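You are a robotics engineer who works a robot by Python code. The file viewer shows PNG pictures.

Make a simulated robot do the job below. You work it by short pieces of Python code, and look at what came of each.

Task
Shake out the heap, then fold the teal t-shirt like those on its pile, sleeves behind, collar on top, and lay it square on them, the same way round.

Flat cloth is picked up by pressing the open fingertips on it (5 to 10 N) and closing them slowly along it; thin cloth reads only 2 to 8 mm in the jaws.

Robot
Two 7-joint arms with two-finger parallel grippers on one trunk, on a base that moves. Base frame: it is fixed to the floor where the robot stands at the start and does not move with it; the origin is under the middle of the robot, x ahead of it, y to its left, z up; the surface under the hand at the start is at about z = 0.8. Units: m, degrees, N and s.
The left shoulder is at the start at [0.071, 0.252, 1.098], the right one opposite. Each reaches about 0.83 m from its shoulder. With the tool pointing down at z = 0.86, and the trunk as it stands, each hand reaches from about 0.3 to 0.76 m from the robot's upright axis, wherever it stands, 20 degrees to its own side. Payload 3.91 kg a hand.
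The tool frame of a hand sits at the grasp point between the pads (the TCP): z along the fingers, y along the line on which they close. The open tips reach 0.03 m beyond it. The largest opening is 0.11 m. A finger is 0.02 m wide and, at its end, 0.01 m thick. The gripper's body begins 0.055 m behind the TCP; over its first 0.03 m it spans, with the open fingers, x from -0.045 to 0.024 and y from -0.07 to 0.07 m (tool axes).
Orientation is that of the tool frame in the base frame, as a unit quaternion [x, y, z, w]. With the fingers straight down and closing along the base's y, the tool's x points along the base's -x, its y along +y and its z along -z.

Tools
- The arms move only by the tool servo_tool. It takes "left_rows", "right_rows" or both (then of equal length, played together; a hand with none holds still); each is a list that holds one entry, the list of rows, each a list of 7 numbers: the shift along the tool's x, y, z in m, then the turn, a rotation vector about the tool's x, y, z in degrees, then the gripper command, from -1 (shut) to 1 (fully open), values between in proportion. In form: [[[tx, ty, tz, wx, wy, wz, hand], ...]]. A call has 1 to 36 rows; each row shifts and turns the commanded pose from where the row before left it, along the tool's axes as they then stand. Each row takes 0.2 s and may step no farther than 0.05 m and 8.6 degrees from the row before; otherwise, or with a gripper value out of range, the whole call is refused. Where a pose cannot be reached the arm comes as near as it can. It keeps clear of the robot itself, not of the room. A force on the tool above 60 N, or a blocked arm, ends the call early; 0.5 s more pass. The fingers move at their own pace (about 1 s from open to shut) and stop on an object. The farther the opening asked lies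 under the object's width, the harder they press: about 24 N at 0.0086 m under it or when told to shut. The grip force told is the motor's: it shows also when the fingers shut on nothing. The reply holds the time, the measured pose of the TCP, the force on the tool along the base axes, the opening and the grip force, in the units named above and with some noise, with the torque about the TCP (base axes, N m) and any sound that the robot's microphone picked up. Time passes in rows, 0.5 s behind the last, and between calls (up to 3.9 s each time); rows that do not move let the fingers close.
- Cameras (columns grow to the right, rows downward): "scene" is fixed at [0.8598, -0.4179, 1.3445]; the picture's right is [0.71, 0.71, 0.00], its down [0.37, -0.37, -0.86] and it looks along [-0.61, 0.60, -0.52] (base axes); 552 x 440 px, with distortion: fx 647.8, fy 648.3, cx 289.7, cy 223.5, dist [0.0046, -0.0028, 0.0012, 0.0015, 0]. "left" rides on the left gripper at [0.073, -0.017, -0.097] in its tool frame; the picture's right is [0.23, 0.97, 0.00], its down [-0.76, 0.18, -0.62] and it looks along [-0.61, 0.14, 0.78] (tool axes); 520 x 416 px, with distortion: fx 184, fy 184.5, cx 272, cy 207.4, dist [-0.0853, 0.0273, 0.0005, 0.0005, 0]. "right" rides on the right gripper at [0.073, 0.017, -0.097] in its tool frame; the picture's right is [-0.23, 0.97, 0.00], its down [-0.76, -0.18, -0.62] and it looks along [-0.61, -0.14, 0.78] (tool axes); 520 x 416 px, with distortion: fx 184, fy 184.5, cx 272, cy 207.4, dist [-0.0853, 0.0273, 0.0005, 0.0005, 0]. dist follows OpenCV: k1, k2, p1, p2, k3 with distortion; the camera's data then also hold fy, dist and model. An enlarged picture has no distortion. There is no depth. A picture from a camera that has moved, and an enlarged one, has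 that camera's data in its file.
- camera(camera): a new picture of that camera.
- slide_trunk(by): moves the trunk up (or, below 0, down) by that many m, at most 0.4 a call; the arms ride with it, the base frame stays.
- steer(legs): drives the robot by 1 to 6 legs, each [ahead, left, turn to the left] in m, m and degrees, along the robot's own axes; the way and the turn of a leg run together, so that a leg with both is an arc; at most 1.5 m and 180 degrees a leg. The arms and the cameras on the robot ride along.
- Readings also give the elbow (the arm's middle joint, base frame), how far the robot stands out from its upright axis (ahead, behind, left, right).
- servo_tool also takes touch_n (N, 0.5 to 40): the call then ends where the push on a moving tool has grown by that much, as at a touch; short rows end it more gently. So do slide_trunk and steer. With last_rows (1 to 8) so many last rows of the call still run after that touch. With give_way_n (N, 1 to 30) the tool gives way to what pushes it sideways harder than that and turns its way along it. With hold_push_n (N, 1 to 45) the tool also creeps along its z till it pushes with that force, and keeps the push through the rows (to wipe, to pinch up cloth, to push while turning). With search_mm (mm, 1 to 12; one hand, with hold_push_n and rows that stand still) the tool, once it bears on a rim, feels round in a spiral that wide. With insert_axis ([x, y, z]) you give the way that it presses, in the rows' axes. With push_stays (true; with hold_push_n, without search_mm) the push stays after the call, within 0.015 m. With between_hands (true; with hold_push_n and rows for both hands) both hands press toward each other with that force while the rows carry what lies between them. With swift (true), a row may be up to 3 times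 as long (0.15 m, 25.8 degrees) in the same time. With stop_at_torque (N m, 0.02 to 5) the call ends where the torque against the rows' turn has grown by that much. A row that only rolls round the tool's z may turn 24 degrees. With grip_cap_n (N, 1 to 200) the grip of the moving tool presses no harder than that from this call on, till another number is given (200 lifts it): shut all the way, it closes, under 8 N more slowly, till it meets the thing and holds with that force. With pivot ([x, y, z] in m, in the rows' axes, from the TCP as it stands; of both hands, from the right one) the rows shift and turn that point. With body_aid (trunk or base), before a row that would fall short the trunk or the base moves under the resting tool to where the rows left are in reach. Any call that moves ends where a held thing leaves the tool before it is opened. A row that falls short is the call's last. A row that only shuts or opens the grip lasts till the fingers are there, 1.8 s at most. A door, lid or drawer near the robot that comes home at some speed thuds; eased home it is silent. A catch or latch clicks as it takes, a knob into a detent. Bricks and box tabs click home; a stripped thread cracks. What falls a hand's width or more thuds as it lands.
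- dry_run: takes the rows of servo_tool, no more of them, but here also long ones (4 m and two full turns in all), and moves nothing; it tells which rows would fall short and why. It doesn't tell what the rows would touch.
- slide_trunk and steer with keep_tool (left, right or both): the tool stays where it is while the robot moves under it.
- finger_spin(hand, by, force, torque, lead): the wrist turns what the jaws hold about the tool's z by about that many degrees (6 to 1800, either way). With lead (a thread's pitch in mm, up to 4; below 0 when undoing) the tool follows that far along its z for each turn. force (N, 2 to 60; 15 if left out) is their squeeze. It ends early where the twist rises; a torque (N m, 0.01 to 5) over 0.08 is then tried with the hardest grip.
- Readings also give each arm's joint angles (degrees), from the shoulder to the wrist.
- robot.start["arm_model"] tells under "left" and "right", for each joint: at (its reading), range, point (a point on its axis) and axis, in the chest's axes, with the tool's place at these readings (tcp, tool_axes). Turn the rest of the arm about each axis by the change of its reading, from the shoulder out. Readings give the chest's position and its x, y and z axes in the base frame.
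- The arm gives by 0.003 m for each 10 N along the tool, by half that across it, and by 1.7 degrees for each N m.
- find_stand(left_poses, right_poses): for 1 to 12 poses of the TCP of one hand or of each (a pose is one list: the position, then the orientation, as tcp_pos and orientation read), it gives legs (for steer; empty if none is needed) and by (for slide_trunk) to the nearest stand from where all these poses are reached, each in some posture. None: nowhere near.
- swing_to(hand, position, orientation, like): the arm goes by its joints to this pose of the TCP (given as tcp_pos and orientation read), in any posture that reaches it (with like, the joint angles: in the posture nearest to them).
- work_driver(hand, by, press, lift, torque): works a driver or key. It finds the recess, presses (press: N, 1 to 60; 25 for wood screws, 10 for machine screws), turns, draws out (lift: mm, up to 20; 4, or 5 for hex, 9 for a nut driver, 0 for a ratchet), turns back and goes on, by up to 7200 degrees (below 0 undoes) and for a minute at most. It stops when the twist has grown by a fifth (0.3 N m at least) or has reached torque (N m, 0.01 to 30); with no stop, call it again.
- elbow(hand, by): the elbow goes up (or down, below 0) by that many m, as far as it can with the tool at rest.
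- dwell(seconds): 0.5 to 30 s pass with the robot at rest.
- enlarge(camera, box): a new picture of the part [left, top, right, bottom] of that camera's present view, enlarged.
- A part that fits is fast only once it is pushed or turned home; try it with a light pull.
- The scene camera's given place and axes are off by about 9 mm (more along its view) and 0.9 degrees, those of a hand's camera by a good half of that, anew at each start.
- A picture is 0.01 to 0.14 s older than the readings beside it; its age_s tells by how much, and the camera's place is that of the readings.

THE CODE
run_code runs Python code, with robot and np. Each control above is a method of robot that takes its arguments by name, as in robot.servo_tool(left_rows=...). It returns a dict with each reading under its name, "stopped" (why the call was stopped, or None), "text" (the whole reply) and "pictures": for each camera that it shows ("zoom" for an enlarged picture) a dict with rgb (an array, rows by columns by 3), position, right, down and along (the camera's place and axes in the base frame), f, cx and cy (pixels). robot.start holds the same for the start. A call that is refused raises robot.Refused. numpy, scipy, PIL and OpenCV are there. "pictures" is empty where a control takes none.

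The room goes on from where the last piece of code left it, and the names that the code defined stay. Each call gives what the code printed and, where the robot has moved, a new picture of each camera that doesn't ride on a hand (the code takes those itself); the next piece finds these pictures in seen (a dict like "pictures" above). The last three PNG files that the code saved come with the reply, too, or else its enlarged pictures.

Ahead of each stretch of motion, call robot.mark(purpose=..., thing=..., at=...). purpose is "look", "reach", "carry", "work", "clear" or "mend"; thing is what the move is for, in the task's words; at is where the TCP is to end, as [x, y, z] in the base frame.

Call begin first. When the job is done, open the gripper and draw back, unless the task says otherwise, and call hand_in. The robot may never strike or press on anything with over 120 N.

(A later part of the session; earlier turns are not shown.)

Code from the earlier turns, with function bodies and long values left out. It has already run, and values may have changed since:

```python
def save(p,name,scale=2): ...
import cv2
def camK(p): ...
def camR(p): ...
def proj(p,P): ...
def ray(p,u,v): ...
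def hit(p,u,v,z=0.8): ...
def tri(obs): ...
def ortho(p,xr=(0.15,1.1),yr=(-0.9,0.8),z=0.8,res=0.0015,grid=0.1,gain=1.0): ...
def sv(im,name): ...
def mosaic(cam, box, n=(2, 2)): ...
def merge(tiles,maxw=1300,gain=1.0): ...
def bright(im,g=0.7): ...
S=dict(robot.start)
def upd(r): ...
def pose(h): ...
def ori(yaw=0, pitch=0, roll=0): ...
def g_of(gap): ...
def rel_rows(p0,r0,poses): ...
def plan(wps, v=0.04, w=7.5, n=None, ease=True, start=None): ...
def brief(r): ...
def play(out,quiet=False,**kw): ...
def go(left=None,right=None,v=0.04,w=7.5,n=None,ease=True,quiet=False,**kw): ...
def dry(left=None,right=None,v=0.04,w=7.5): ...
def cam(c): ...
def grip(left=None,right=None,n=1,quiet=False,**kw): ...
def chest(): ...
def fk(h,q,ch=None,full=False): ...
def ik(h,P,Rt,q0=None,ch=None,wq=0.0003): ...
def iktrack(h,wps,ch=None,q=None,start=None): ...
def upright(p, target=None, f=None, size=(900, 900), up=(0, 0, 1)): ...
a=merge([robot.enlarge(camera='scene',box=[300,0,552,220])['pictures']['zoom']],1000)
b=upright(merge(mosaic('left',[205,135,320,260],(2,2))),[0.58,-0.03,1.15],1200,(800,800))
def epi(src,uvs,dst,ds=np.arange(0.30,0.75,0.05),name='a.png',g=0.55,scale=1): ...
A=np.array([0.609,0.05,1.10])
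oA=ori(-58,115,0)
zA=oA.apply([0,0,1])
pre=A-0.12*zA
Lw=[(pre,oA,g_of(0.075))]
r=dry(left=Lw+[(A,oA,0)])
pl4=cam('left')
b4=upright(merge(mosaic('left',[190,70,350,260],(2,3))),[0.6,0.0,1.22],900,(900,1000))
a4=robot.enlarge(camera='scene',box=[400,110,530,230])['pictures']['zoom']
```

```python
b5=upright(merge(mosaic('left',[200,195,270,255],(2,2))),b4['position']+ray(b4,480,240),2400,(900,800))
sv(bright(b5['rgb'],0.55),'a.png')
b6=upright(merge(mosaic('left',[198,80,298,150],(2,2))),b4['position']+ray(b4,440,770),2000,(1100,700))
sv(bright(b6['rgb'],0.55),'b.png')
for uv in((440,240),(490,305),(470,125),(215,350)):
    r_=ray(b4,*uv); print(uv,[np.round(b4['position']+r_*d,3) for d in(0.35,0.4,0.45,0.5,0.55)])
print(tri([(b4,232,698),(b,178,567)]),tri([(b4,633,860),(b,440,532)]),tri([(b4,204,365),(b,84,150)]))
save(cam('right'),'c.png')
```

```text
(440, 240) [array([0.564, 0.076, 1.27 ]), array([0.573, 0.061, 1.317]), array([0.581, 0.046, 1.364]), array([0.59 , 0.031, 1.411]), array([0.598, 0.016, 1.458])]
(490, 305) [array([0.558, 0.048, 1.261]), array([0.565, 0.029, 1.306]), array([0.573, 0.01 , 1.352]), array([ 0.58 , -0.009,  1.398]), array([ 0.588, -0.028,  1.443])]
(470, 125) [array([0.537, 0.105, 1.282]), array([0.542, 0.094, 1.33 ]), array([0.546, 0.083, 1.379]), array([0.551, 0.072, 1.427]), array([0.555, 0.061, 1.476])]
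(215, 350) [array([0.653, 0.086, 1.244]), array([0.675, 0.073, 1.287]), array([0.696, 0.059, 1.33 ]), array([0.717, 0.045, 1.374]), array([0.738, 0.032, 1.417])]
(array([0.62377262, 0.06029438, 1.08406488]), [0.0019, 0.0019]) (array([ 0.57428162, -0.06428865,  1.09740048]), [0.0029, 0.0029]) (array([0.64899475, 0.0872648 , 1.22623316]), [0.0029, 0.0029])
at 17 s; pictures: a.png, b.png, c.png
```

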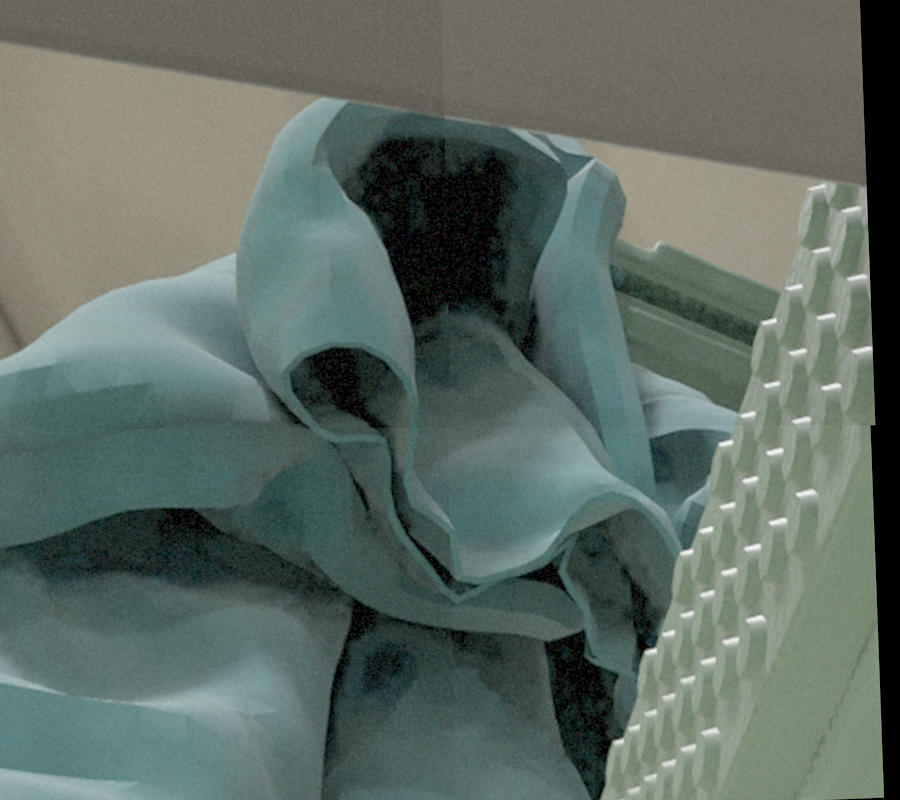

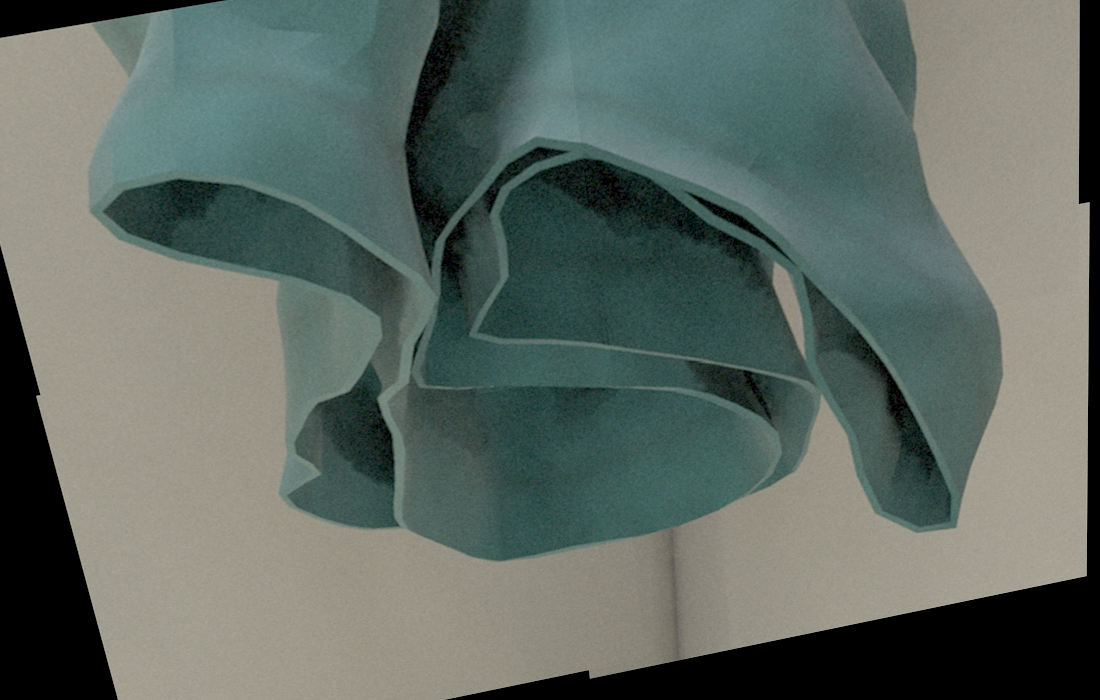

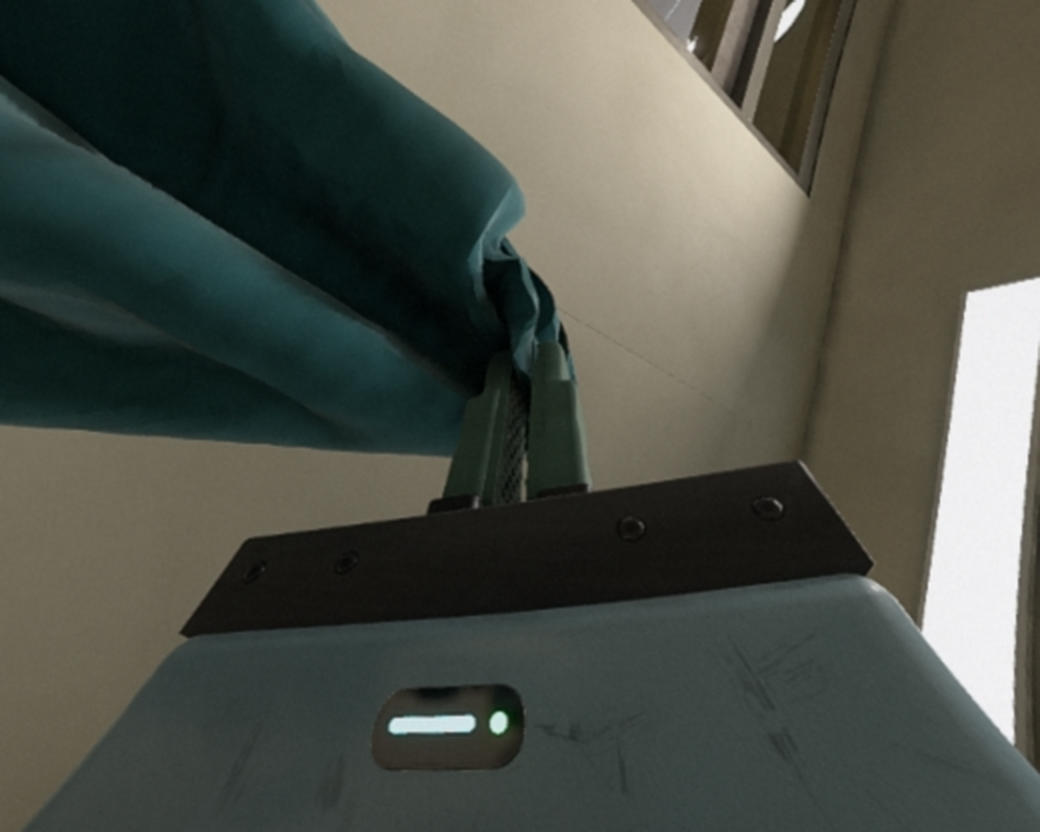

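```python
for uv in((93,208),(120,186),(180,178),(250,184),(305,203),(370,243),(435,295),(120,238),(190,260),(280,278),(350,297),(380,318)):
    print(uv,np.round(hit(b6,*uv,1.085),3),np.round(hit(b6,*uv,1.09),3))
print(tri([(b6,93,208),(b,177,564)]),tri([(b6,435,295),(b,282,552)]),tri([(b6,955,525),(b,453,530)]))
epi(b6,[(93,208),(180,178),(305,203),(435,295),(280,278),(400,520),(285,495),(475,335),(540,142),(955,525)],b,ds=np.arange(0.2,0.44,0.02))
```

```text
(93, 208) [0.627 0.06  1.085] [0.631 0.056 1.09 ]
(120, 186) [0.622 0.061 1.085] [0.626 0.057 1.09 ]
(180, 178) [0.616 0.059 1.085] [0.62  0.055 1.09 ]
(250, 184) [0.61  0.055 1.085] [0.614 0.051 1.09 ]
(305, 203) [0.606 0.05  1.085] [0.61  0.045 1.09 ]
(370, 243) [0.604 0.041 1.085] [0.607 0.036 1.09 ]
(435, 295) [0.602 0.029 1.085] [0.606 0.024 1.09 ]
(120, 238) [0.628 0.055 1.085] [0.632 0.05  1.09 ]
(190, 260) [0.623 0.048 1.085] [0.627 0.043 1.09 ]
(280, 278) [0.616 0.04  1.085] [0.62  0.035 1.09 ]
(350, 297) [0.611 0.034 1.085] [0.615 0.028 1.09 ]
(380, 318) [0.61  0.029 1.085] [0.614 0.023 1.09 ]
(array([0.62523061, 0.05909219, 1.08502991]), [0.0021, 0.0021]) (array([0.60396242, 0.02374866, 1.08949976]), [0.0016, 0.0016]) (array([ 0.57258773, -0.06831647,  1.0988308 ]), [0.0005, 0.0005])
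at 17 s; pictures: a.png
```

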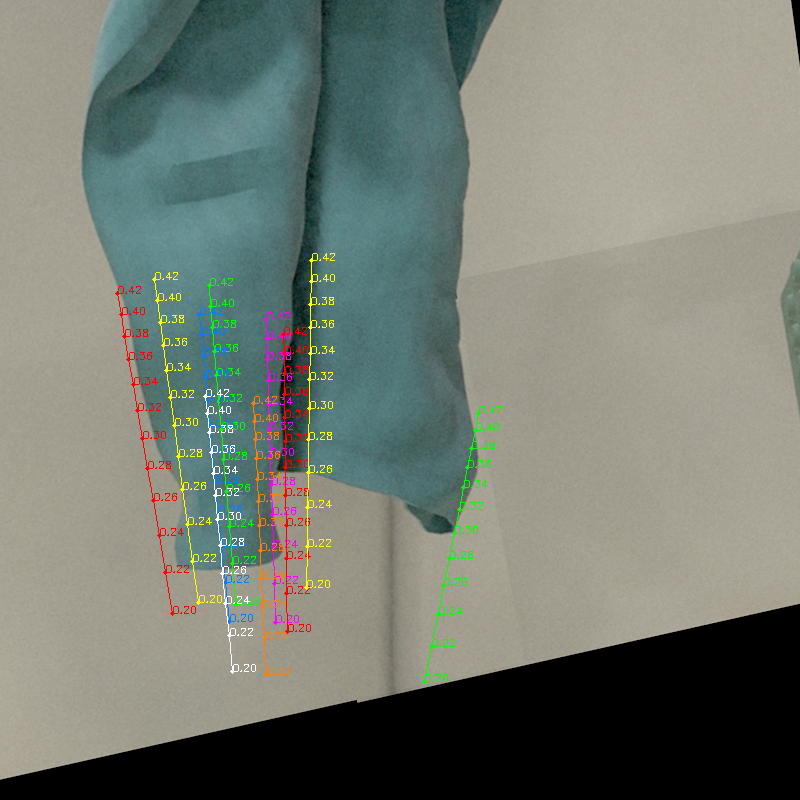

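```python
oA=ori(-100,128,0); zA=oA.apply([0,0,1])
tipA=np.array([0.613,0.034,1.113]); A=tipA-0.03*zA
pre=A-0.05*zA
Lw=[(pre,oA,g_of(0.05))]
r=dry(left=Lw+[(A,oA,0)]); print(A,pre)
if 'every row' in r['text']:
    robot.mark(purpose='reach',thing='teal t-shirt: hem corner',at=list(A))
    go(left=Lw)
    pl5=cam('left')
    m5=merge(mosaic('left',[200,100,340,230],(2,2)))
    im=bright(m5['rgb'],0.6).copy()
    for P in (tipA,A,tipA+0.025*oA.apply([0,1,0]),tipA-0.025*oA.apply([0,1,0]),[0.626,0.059,1.085],[0.603,0.026,1.088]):
        cv2.circle(im,tuple(proj(m5,P)[0].astype(int)),4,(255,0,0),-1)
    sv(im,'a.png')
    a5=robot.enlarge(camera='scene',box=[400,110,530,230])['pictures']['zoom']; sv(bright(a5['rgb']),'c.png')
```

```text
9 rows: every row is in reach
[0.6171051  0.05728117 1.09453016] [0.62394693 0.09608313 1.06374708]
t 19.0 stopped: None
  left [0.6237 0.096  1.0641] z [-0.14 -0.77  0.62] y [ 0.98 -0.18 -0.  ] F [1.7, 1.3, 0.7] gap 0.0499 gf 0.1 q [80.4, 6.1, -14.9, 53.6, 143.4, -83.9, -79.1]
  right [ 0.532  -0.05    1.6194] z [0.71 0.7  0.08] y [-0.54  0.46  0.71] F [-0.1, -1.5, 0.1] gap 0.0059 gf 18.5 q [162.3, 12.6, -51.8, 50.2, -95.0, 56.2, -124.3]
   ["left joints allow a turn about the tool's z of: [100.0, -260.0]"]
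at 19 s; pictures: scene, a.png, c.png
```

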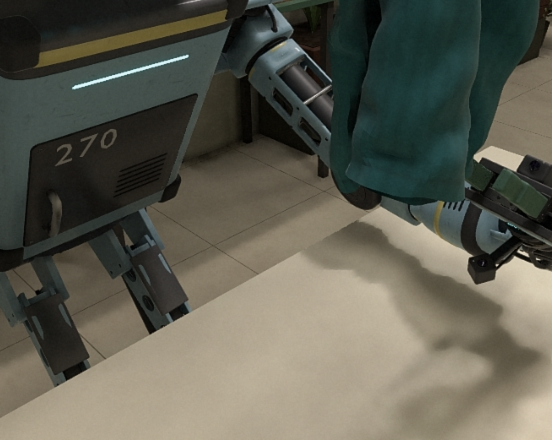

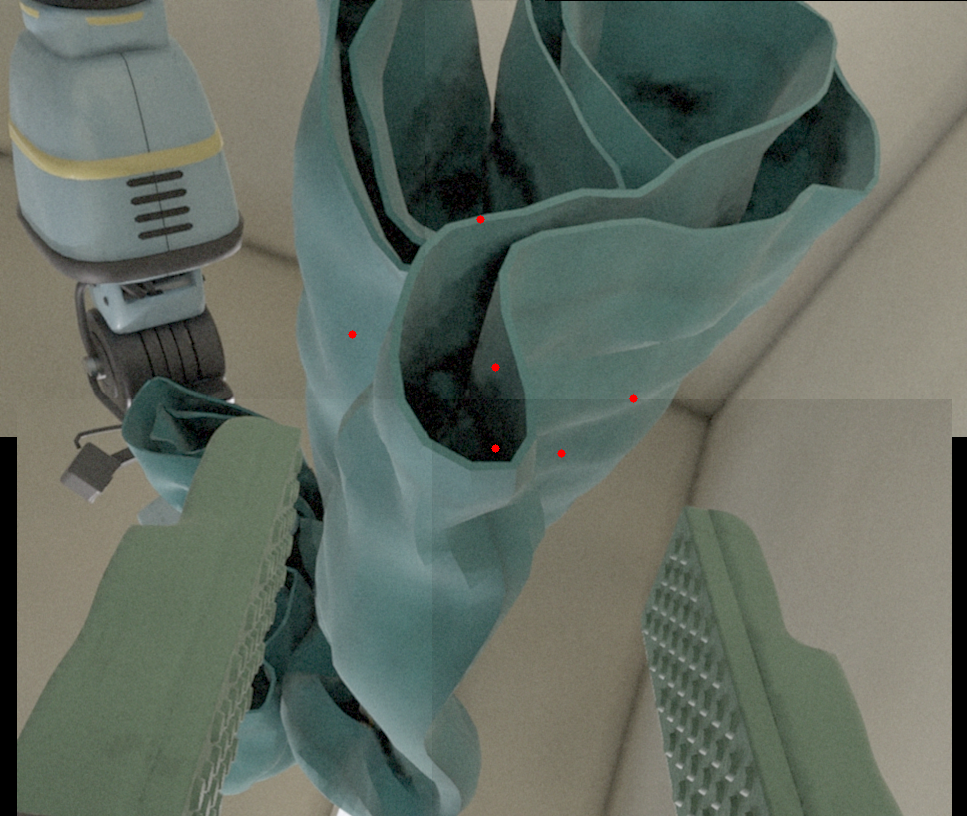

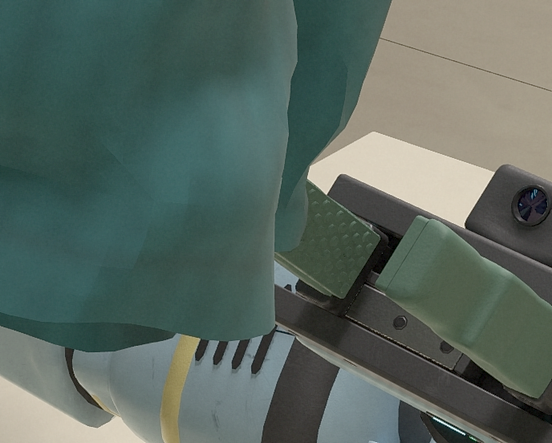

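```python
print(S['left_elbow'])
A2=A+oA.apply([0,-0.005,0.0])
go(left=[(A2,oA,g_of(0.046))],v=0.02)
grip(left=-1)
save(cam('left'),'a.png'); print(S['left_elbow'])
```

```text
[0.3462, 0.28, 0.91]
t 20.6 stopped: None
  left [0.6123 0.0574 1.0934] z [-0.14 -0.78  0.62] y [ 0.98 -0.18 -0.  ] F [1.7, 1.6, 0.6] gap 0.0468 gf 0.0 q [79.6, 3.4, -15.8, 61.0, 141.0, -76.5, -76.4]
  right [ 0.5319 -0.0501  1.6194] z [0.71 0.7  0.08] y [-0.54  0.46  0.71] F [-0.1, -1.6, 0.2] gap 0.0059 gf 19.2 q [162.3, 12.6, -51.8, 50.2, -95.0, 56.2, -124.3]
   ["left joints allow a turn about the tool's z of: [100.0, -260.0]"]
t 21.6 stopped: None
  left [0.6127 0.0576 1.0937] z [-0.14 -0.78  0.62] y [ 0.98 -0.18 -0.  ] F [1.7, 1.7, 0.8] gap 0.0029 gf 24.0 q [79.7, 3.4, -15.8, 60.9, 140.9, -76.5, -76.3]
  right [ 0.532  -0.05    1.6195] z [0.71 0.7  0.08] y [-0.54  0.46  0.71] F [-0.1, -1.6, 0.1] gap 0.0059 gf 18.8 q [162.3, 12.6, -51.8, 50.2, -95.0, 56.2, -124.3]
   ["left joints allow a turn about the tool's z of: [100.0, -260.0]"]
[0.3438, 0.2631, 0.9059]
at 22 s; pictures: scene, a.png
```

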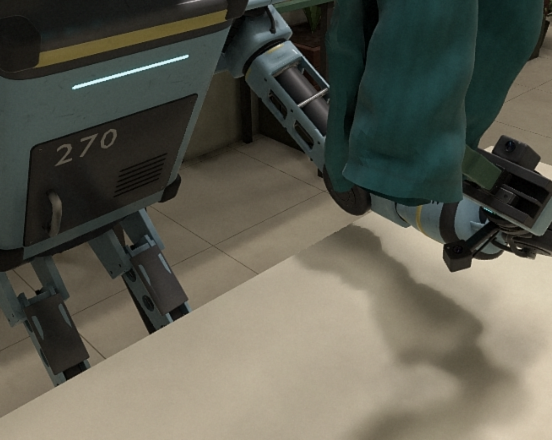

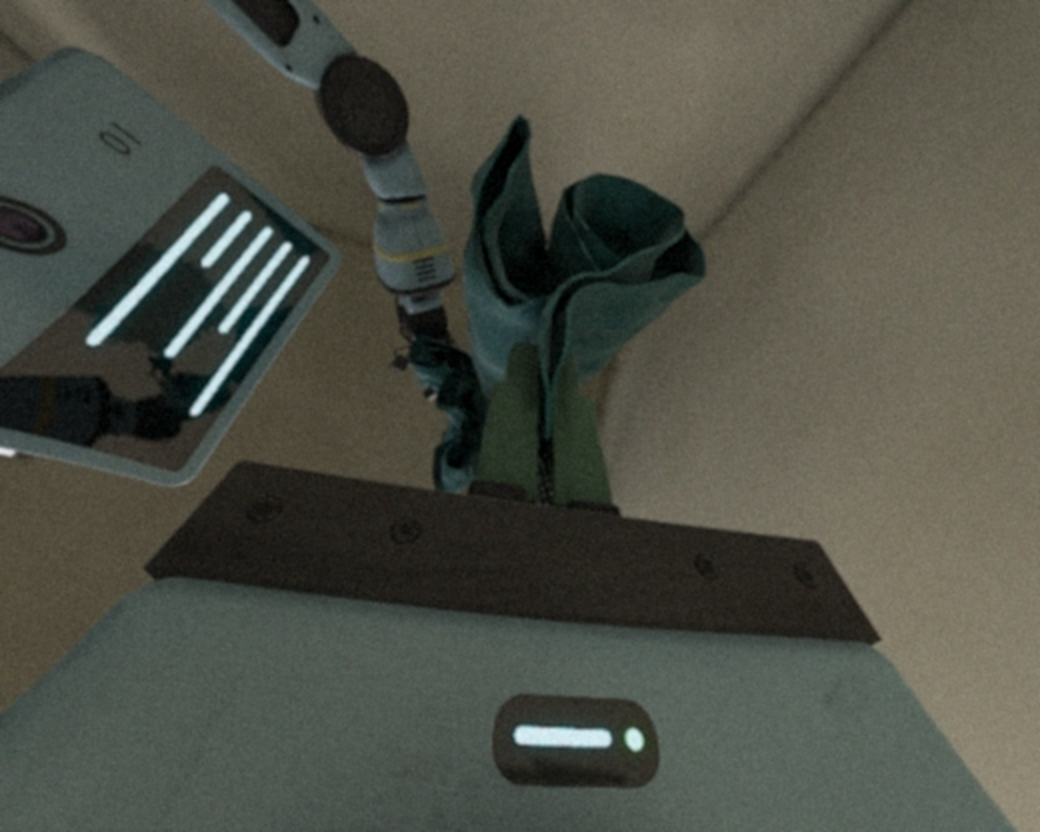

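```python
Lw=[([0.58,0.22,1.22],ori(-80,115,-20),-1),([0.55,0.24,1.45],ori(-60,100,-50),-1),([0.53,0.10,1.62],ori(-50,95,-70),-1)]
Rw=[([0.53,-0.12,1.50],ori(48,88,40),-1),([0.52,-0.19,1.36],ori(52,75,30),-1),([0.52,-0.17,1.24],ori(55,62,20),-1)]
r=dry(left=Lw,right=Rw); iktrack('left',Lw); iktrack('right',Rw)
if 'every row' in r['text']:
    robot.mark(purpose='work',thing='teal t-shirt: turn it over by the hem corner to shake it out',at=Lw[-1][0])
    go(left=Lw,right=Rw)
    save(cam('left'),'a.png'); save(cam('right'),'b.png')
```

```text
19 rows: every row is in reach
0 [0.61 0.08 1.1 ] [ 78.   6. -15.  66. 141. -74. -72.] 0.0 0.0
4 [0.59 0.21 1.19] [ 79.  29. -13.  86. 140. -59. -42.] 0.0 0.0
8 [0.56 0.23 1.33] [ 99.  46. -25.  93. 133. -43.  -2.] 0.0 0.0
12 [0.55 0.24 1.47] [135.  46. -44.  79. 118. -50.  39.] 0.0 0.0
16 [0.53 0.14 1.59] [158.  28. -56.  59. 105. -54.  66.] 0.0 0.0
18 [0.53 0.1  1.62] [164.  20. -58.  49. 103. -55.  70.] 0.0 0.0
0 [ 0.53 -0.06  1.6 ] [ 160.   16.  -52.   56.  -95.   57. -123.] 0.0 0.0
4 [ 0.53 -0.14  1.47] [ 144.   37.  -49.   86.  -87.   61. -129.] 0.0 0.0
8 [ 0.52 -0.19  1.32] [ 129.   51.  -48.  101.  -77.   66. -147.] 0.0 0.0
11 [ 0.52 -0.17  1.24] [ 124.   53.  -52.  108.  -79.   67. -154.] 0.0 0.0
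t 26.3 stopped: None
  left [0.5273 0.0993 1.6206] z [ 0.64 -0.76  0.09] y [ 0.32  0.16 -0.93] F [1.4, 0.8, -0.2] gap 0.0029 gf 24.2 q [163.8, 19.6, -57.2, 49.6, 102.3, -55.4, 70.4]
  right [ 0.52   -0.1694  1.2408] z [ 0.51  0.72 -0.47] y [-0.68  0.67  0.3 ] F [0.4, -1.0, 0.8] gap 0.0059 gf 18.6 q [124.5, 52.9, -52.3, 107.8, -78.4, 66.3, -153.9]
   ["left joints allow a turn about the tool's z of: [240.0, -100.0]", "right joints allow a turn about the tool's z of: [330.0, -20.0]"]
at 28 s; pictures: scene, a.png, b.png
```

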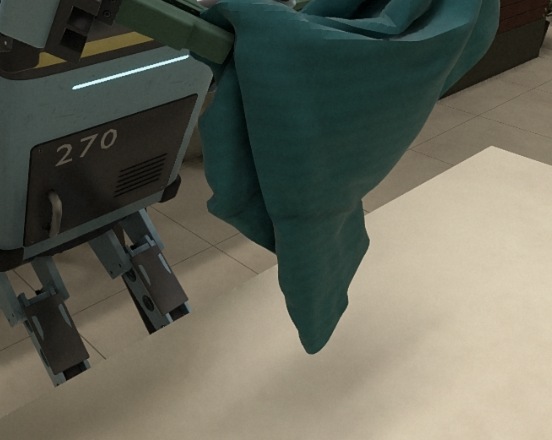

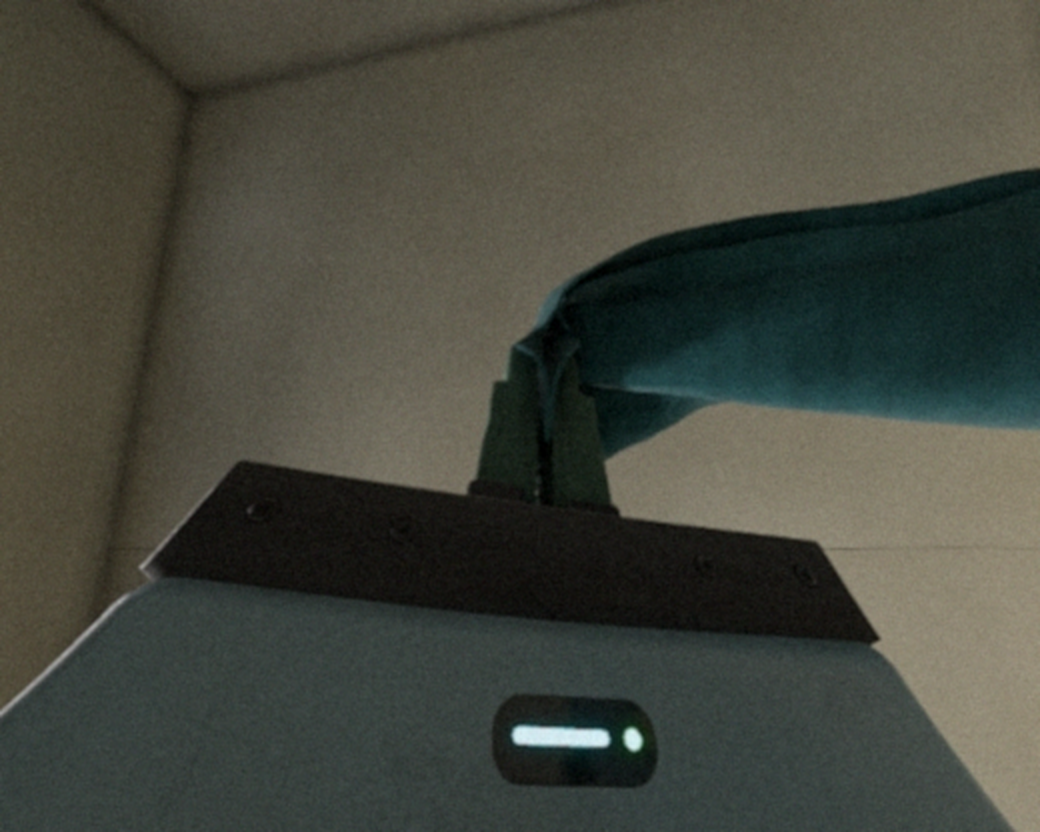

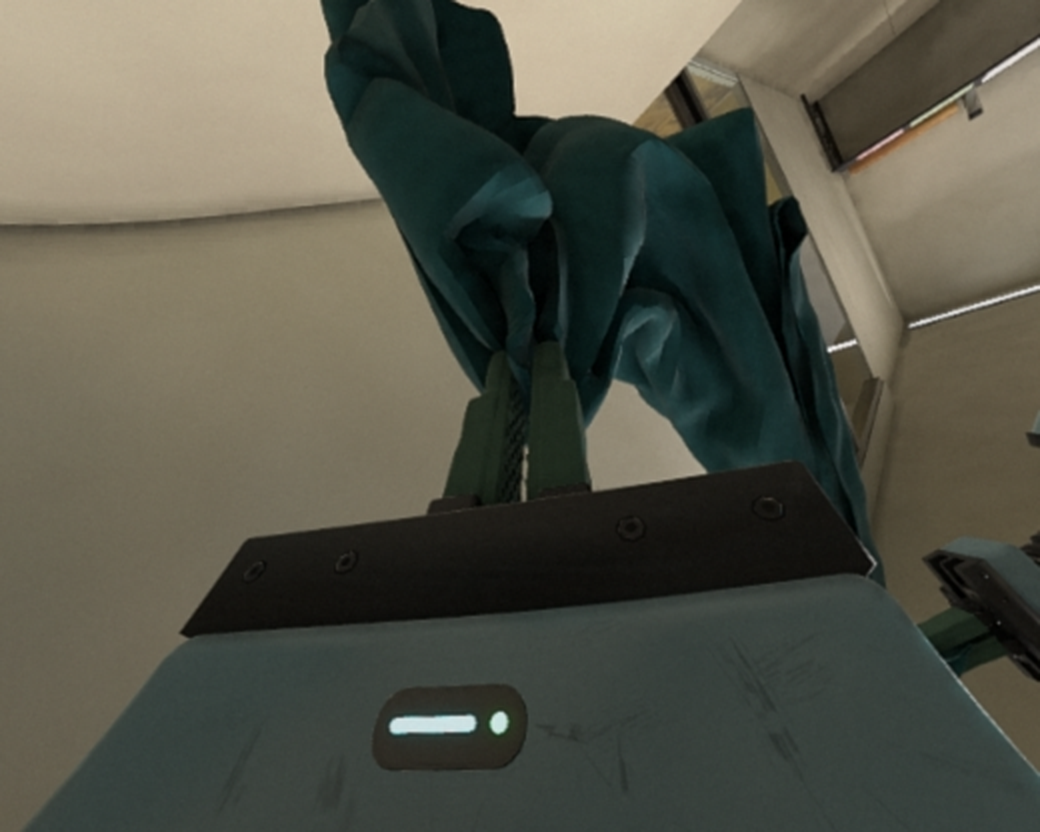

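```python
robot.mark(purpose='clear',thing='teal t-shirt',at=[0.45,-0.27,1.13])
grip(right=g_of(0.05),quiet=True)
Rw=[([0.45,-0.27,1.13],ori(60,72,25),g_of(0.08))]
go(right=Rw)
upd(robot.dwell(seconds=1.5))
pr6=cam('right'); save(pr6,'a.png')
```

```text
t 30.9 stopped: None
  left [0.5272 0.0995 1.62  ] z [ 0.64 -0.76  0.09] y [ 0.32  0.16 -0.93] F [1.3, 0.9, -0.8] gap 0.0029 gf 24.2 q [163.8, 19.6, -57.2, 49.5, 102.4, -55.5, 70.3]
  right [ 0.4506 -0.2698  1.1296] z [ 0.48  0.82 -0.31] y [-0.72  0.57  0.39] F [0.5, -0.7, 1.2] gap 0.0783 gf 0.0 q [57.7, 65.2, 4.6, 125.1, -68.6, 61.1, -172.6]
   ["right joints allow a turn about the tool's z of: [360.0, 0.0]"]
at 33 s; pictures: scene, a.png
```

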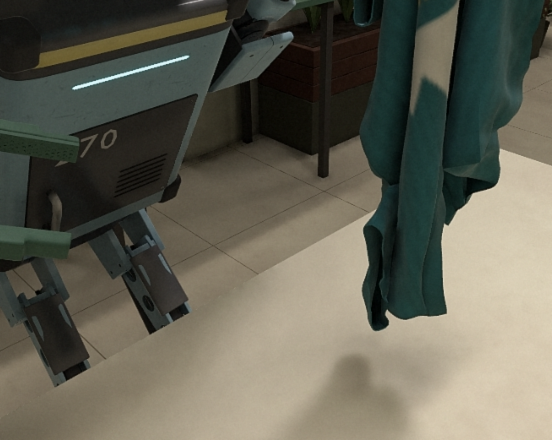

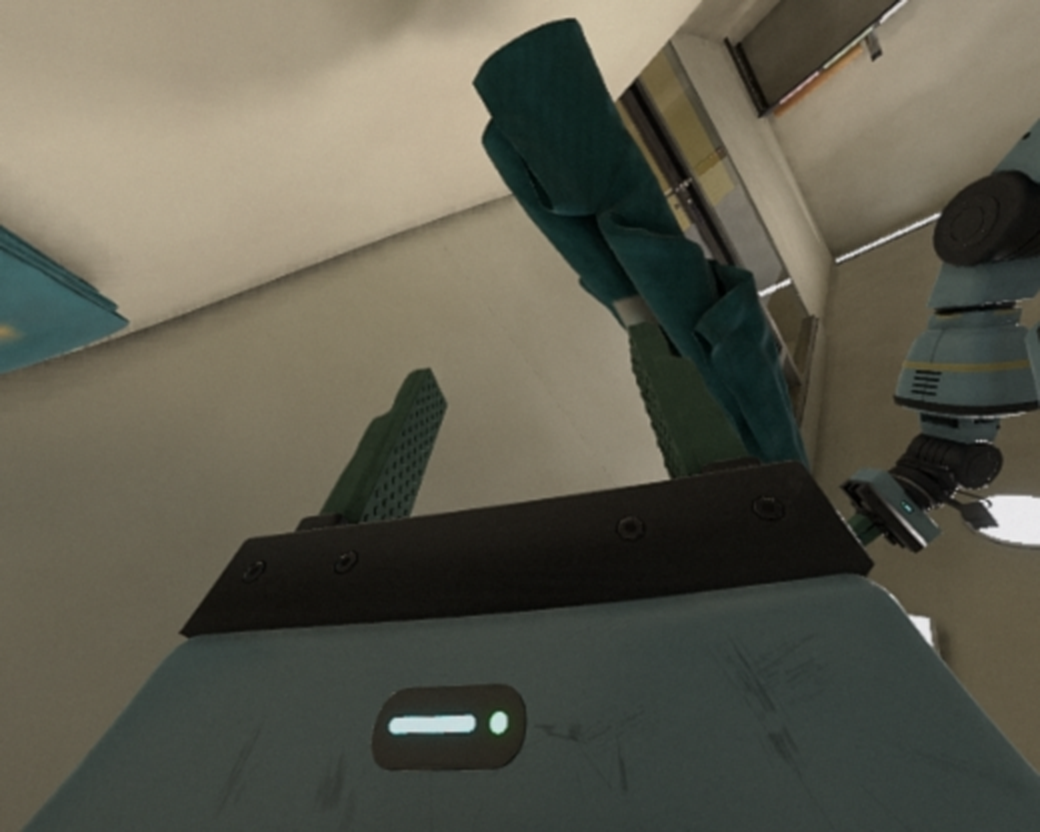

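```python
pr6=cam('right')
u6=upright(merge(mosaic('right',[225,0,420,245],(2,3)),1600),[0.55,0.07,1.15],800,(700,1000))
s6=merge(mosaic('scene',[335,0,552,345],(1,2)),1100)
sv(bright(u6['rgb'],0.5),'a.png'); sv(bright(s6['rgb'],0.55),'b.png')
```

```text
at 36 s; pictures: a.png, b.png
```

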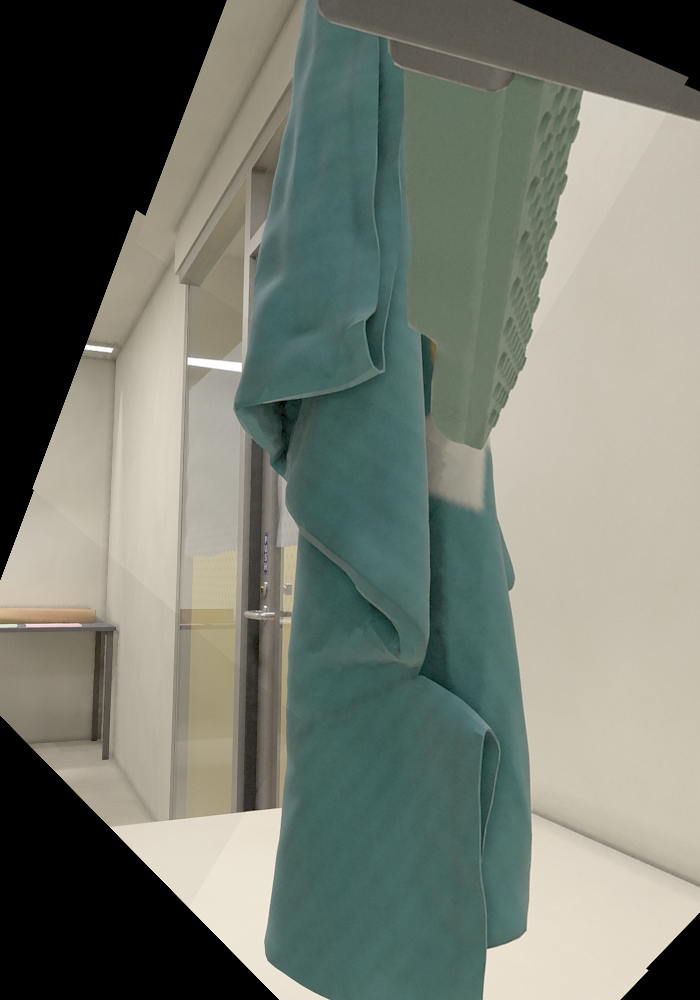

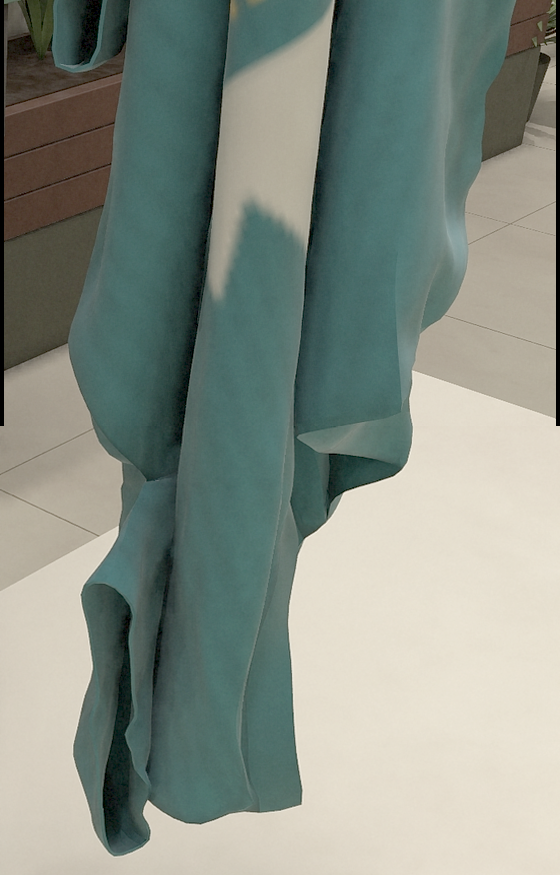

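```python
print('B',tri([(u6,378,373),(s6,72,70)]))
print('sleeve top',tri([(u6,487,727),(s6,88,588)]))
print('armpit',tri([(u6,420,674),(s6,148,480)]))
u7=upright(merge(mosaic('right',[335,115,400,200],(2,2)),1600),u6['position']+ray(u6,330,330),2000,(800,800))
s7=robot.enlarge(camera='scene',box=[335,0,435,80])['pictures']['zoom']
sv(bright(u7['rgb'],0.5),'a.png'); sv(bright(s7['rgb'],0.55),'b.png')
epi(s6,[(72,70),(55,62),(103,63),(120,45)],u6,name='c.png',ds=np.arange(0.45,0.7,0.03))
```

```text
B (array([ 0.52733575, -0.00691528,  1.20685146]), [0.0035, 0.0035])
sleeve top (array([ 0.56745548, -0.03402801,  1.04119041]), [0.0035, 0.0035])
armpit (array([0.55785767, 0.01001618, 1.06188905]), [0.0048, 0.0048])
at 36 s; pictures: a.png, b.png, c.png
```

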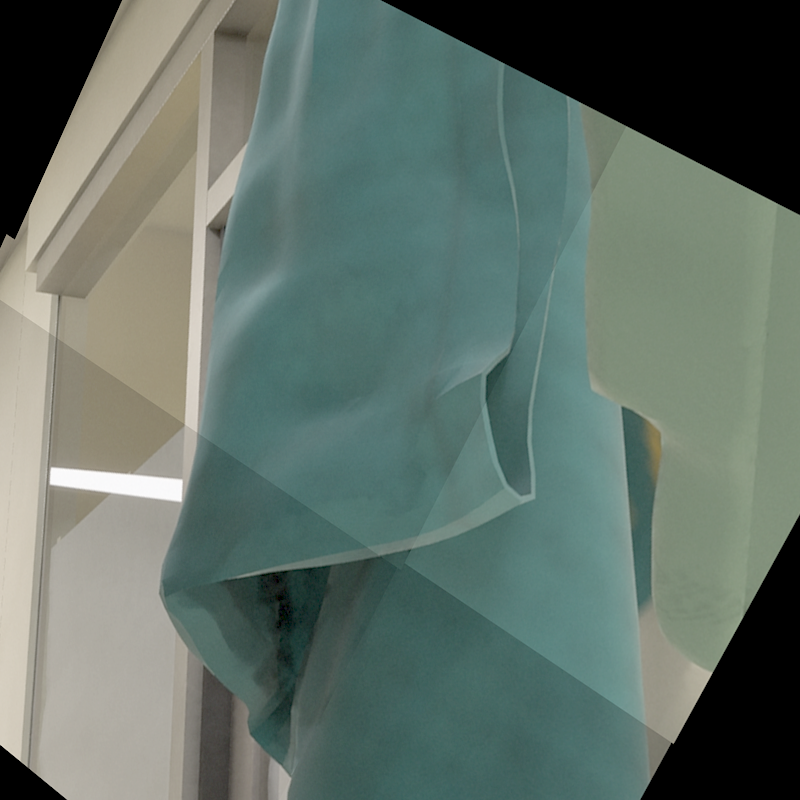

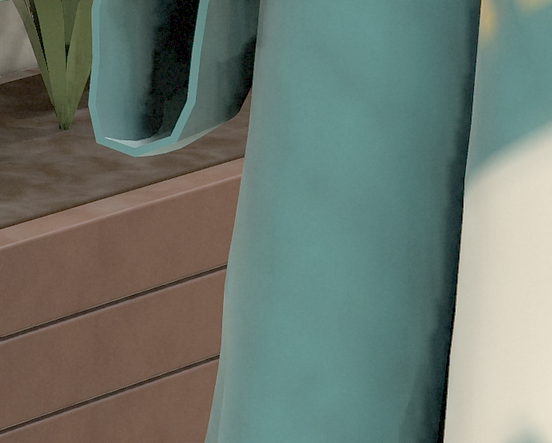

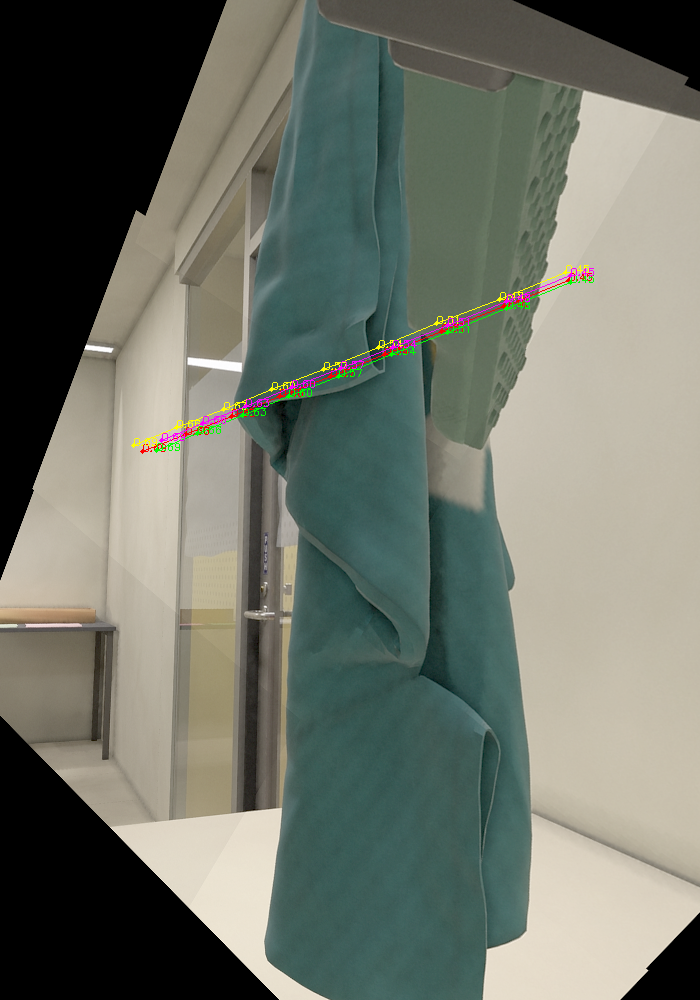

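```python
B=np.array([0.527,-0.007,1.207])
oB=ori(113,112,180); zB=oB.apply([0,0,1])
tipB=B+0.035*np.array([np.cos(np.radians(120)),np.sin(np.radians(120)),0])+[0,0,0.022]
Bt=tipB-0.03*zB; pre=Bt-0.065*zB
Rw=[([0.51,-0.19,1.16],ori(85,92,100),g_of(0.06)),(pre,oB,g_of(0.04))]
r=dry(right=Rw+[(Bt,oB,0)]); iktrack('right',Rw+[(Bt,oB,0)])
if 'every row' in r['text']:
    robot.mark(purpose='reach',thing='teal t-shirt: second hem corner',at=list(Bt))
    go(right=Rw,w=8)
    pr8=cam('right')
    m8=upright(merge(mosaic('right',[170,60,350,240],(2,2))),B,800,(900,900))
    im=bright(m8['rgb'],0.55).copy()
    for P in (tipB,Bt,tipB+0.02*oB.apply([0,1,0]),tipB-0.02*oB.apply([0,1,0]),B):
        cv2.circle(im,tuple(proj(m8,P)[0].astype(int)),3,(255,0,0),-1)
    sv(im,'a.png')
    s8=robot.enlarge(camera='scene',box=[300,0,440,110])['pictures']['zoom']; sv(bright(s8['rgb'],0.55),'b.png')
```

```text
26 rows: every row is in reach
0 [ 0.45 -0.27  1.13] [  60.   64.    2.  124.  -67.   62. -170.] 0.0 0.0
4 [ 0.48 -0.24  1.14] [  75.   57.  -12.  113.  -59.   66. -152.] 0.0 0.0
8 [ 0.5  -0.21  1.15] [  79.   49.  -19.  105.  -51.   64. -134.] 0.0 0.0
12 [ 0.52 -0.17  1.16] [  85.   43.  -26.   98.  -44.   65. -115.] 0.0 0.0
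16 [ 0.53 -0.14  1.17] [ 92.  36. -33.  86. -35.  72. -97.] 0.0 0.0
20 [ 0.54 -0.1   1.18] [ 96.  28. -39.  78. -25.  73. -78.] 0.0 0.0
24 [ 0.53 -0.02  1.21] [ 98.  19. -44.  79. -21.  63. -66.] 0.0 0.0
25 [ 0.52 -0.    1.22] [ 98.  18. -44.  81. -22.  61. -65.] 0.0 0.0
t 41.4 stopped: None
  left [0.5274 0.0999 1.6198] z [ 0.64 -0.76  0.09] y [ 0.32  0.16 -0.93] F [1.4, 0.9, -0.5] gap 0.0029 gf 23.9 q [163.5, 19.9, -57.3, 50.0, 102.3, -55.3, 70.6]
  right [ 0.5433 -0.0577  1.1929] z [-0.36  0.85  0.37] y [0.92 0.39 0.  ] F [0.9, 1.6, -0.8] gap 0.0392 gf 0.1 q [96.3, 22.4, -42.2, 75.6, -19.8, 69.9, -67.1]
   ["right joints allow a turn about the tool's z of: [280.0, -130.0]"]
at 42 s; pictures: scene, a.png, b.png
```

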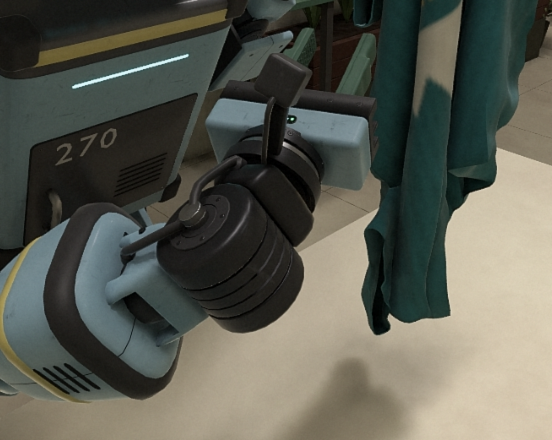

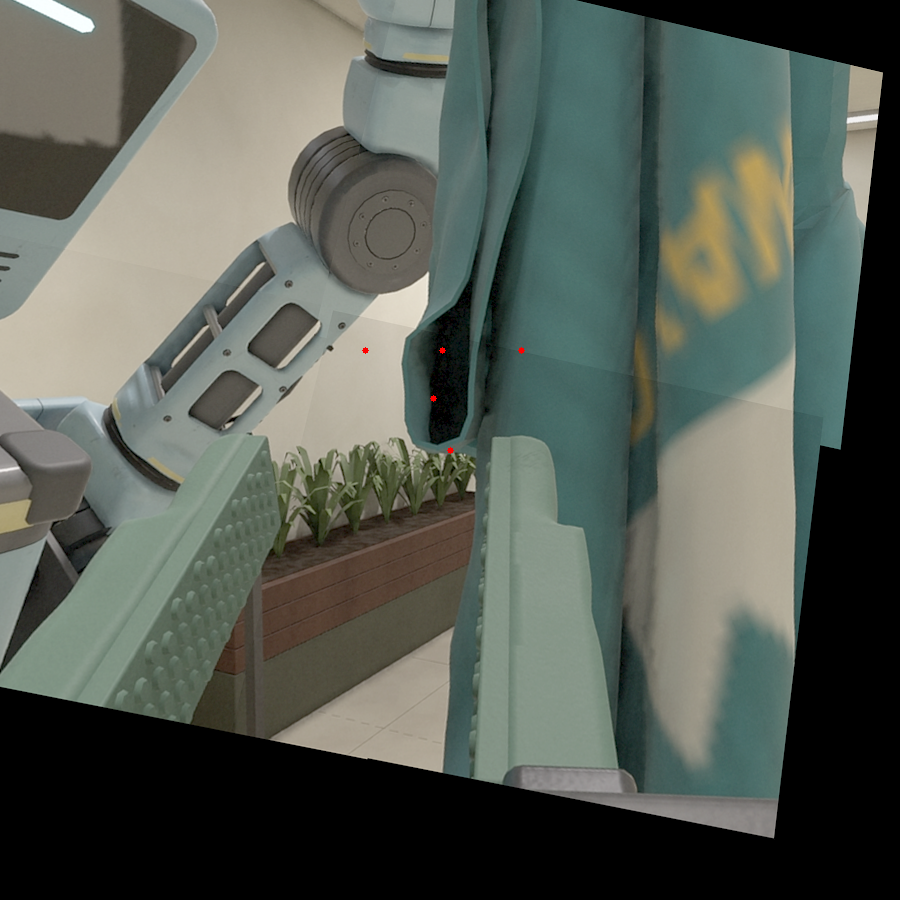

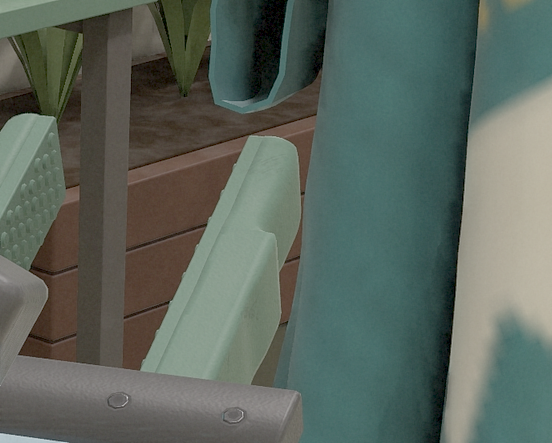

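```python
Bn,e=tri([(m8,440,450),(u6,378,373)]); print(Bn,e)
if np.linalg.norm(Bn-B)<0.02:
    Bt2=Bt+(Bn-B)
    go(right=[(Bt2,oB,g_of(0.033))],v=0.022)
    grip(right=-1)
    save(cam('right'),'a.png')
```

```text
[ 0.52675443 -0.00934952  1.20505489] [0.0023, 0.0023]
t 43.0 stopped: None
  left [0.5273 0.0998 1.6199] z [ 0.64 -0.76  0.09] y [ 0.32  0.16 -0.93] F [1.5, 1.0, -0.8] gap 0.0029 gf 23.2 q [163.7, 19.8, -57.2, 49.8, 102.3, -55.3, 70.5]
  right [ 0.5202 -0.005   1.2164] z [-0.36  0.85  0.38] y [ 0.92  0.39 -0.  ] F [0.6, 1.5, -0.9] gap 0.0333 gf 0.0 q [98.5, 19.1, -45.1, 80.7, -20.2, 60.7, -66.4]
   ["right joints allow a turn about the tool's z of: [280.0, -130.0]"]
t 43.9 stopped: None
  left [0.5275 0.1    1.6197] z [ 0.64 -0.76  0.09] y [ 0.32  0.16 -0.93] F [1.6, 1.0, -0.5] gap 0.0029 gf 24.0 q [163.6, 19.8, -57.2, 49.8, 102.3, -55.3, 70.5]
  right [ 0.5202 -0.0047  1.2164] z [-0.36  0.85  0.38] y [0.92 0.39 0.  ] F [0.7, 1.5, -0.9] gap 0.0027 gf 24.1 q [98.5, 19.1, -45.1, 80.7, -20.3, 60.6, -66.3]
   ["right joints allow a turn about the tool's z of: [280.0, -130.0]"]
at 44 s; pictures: scene, a.png
```

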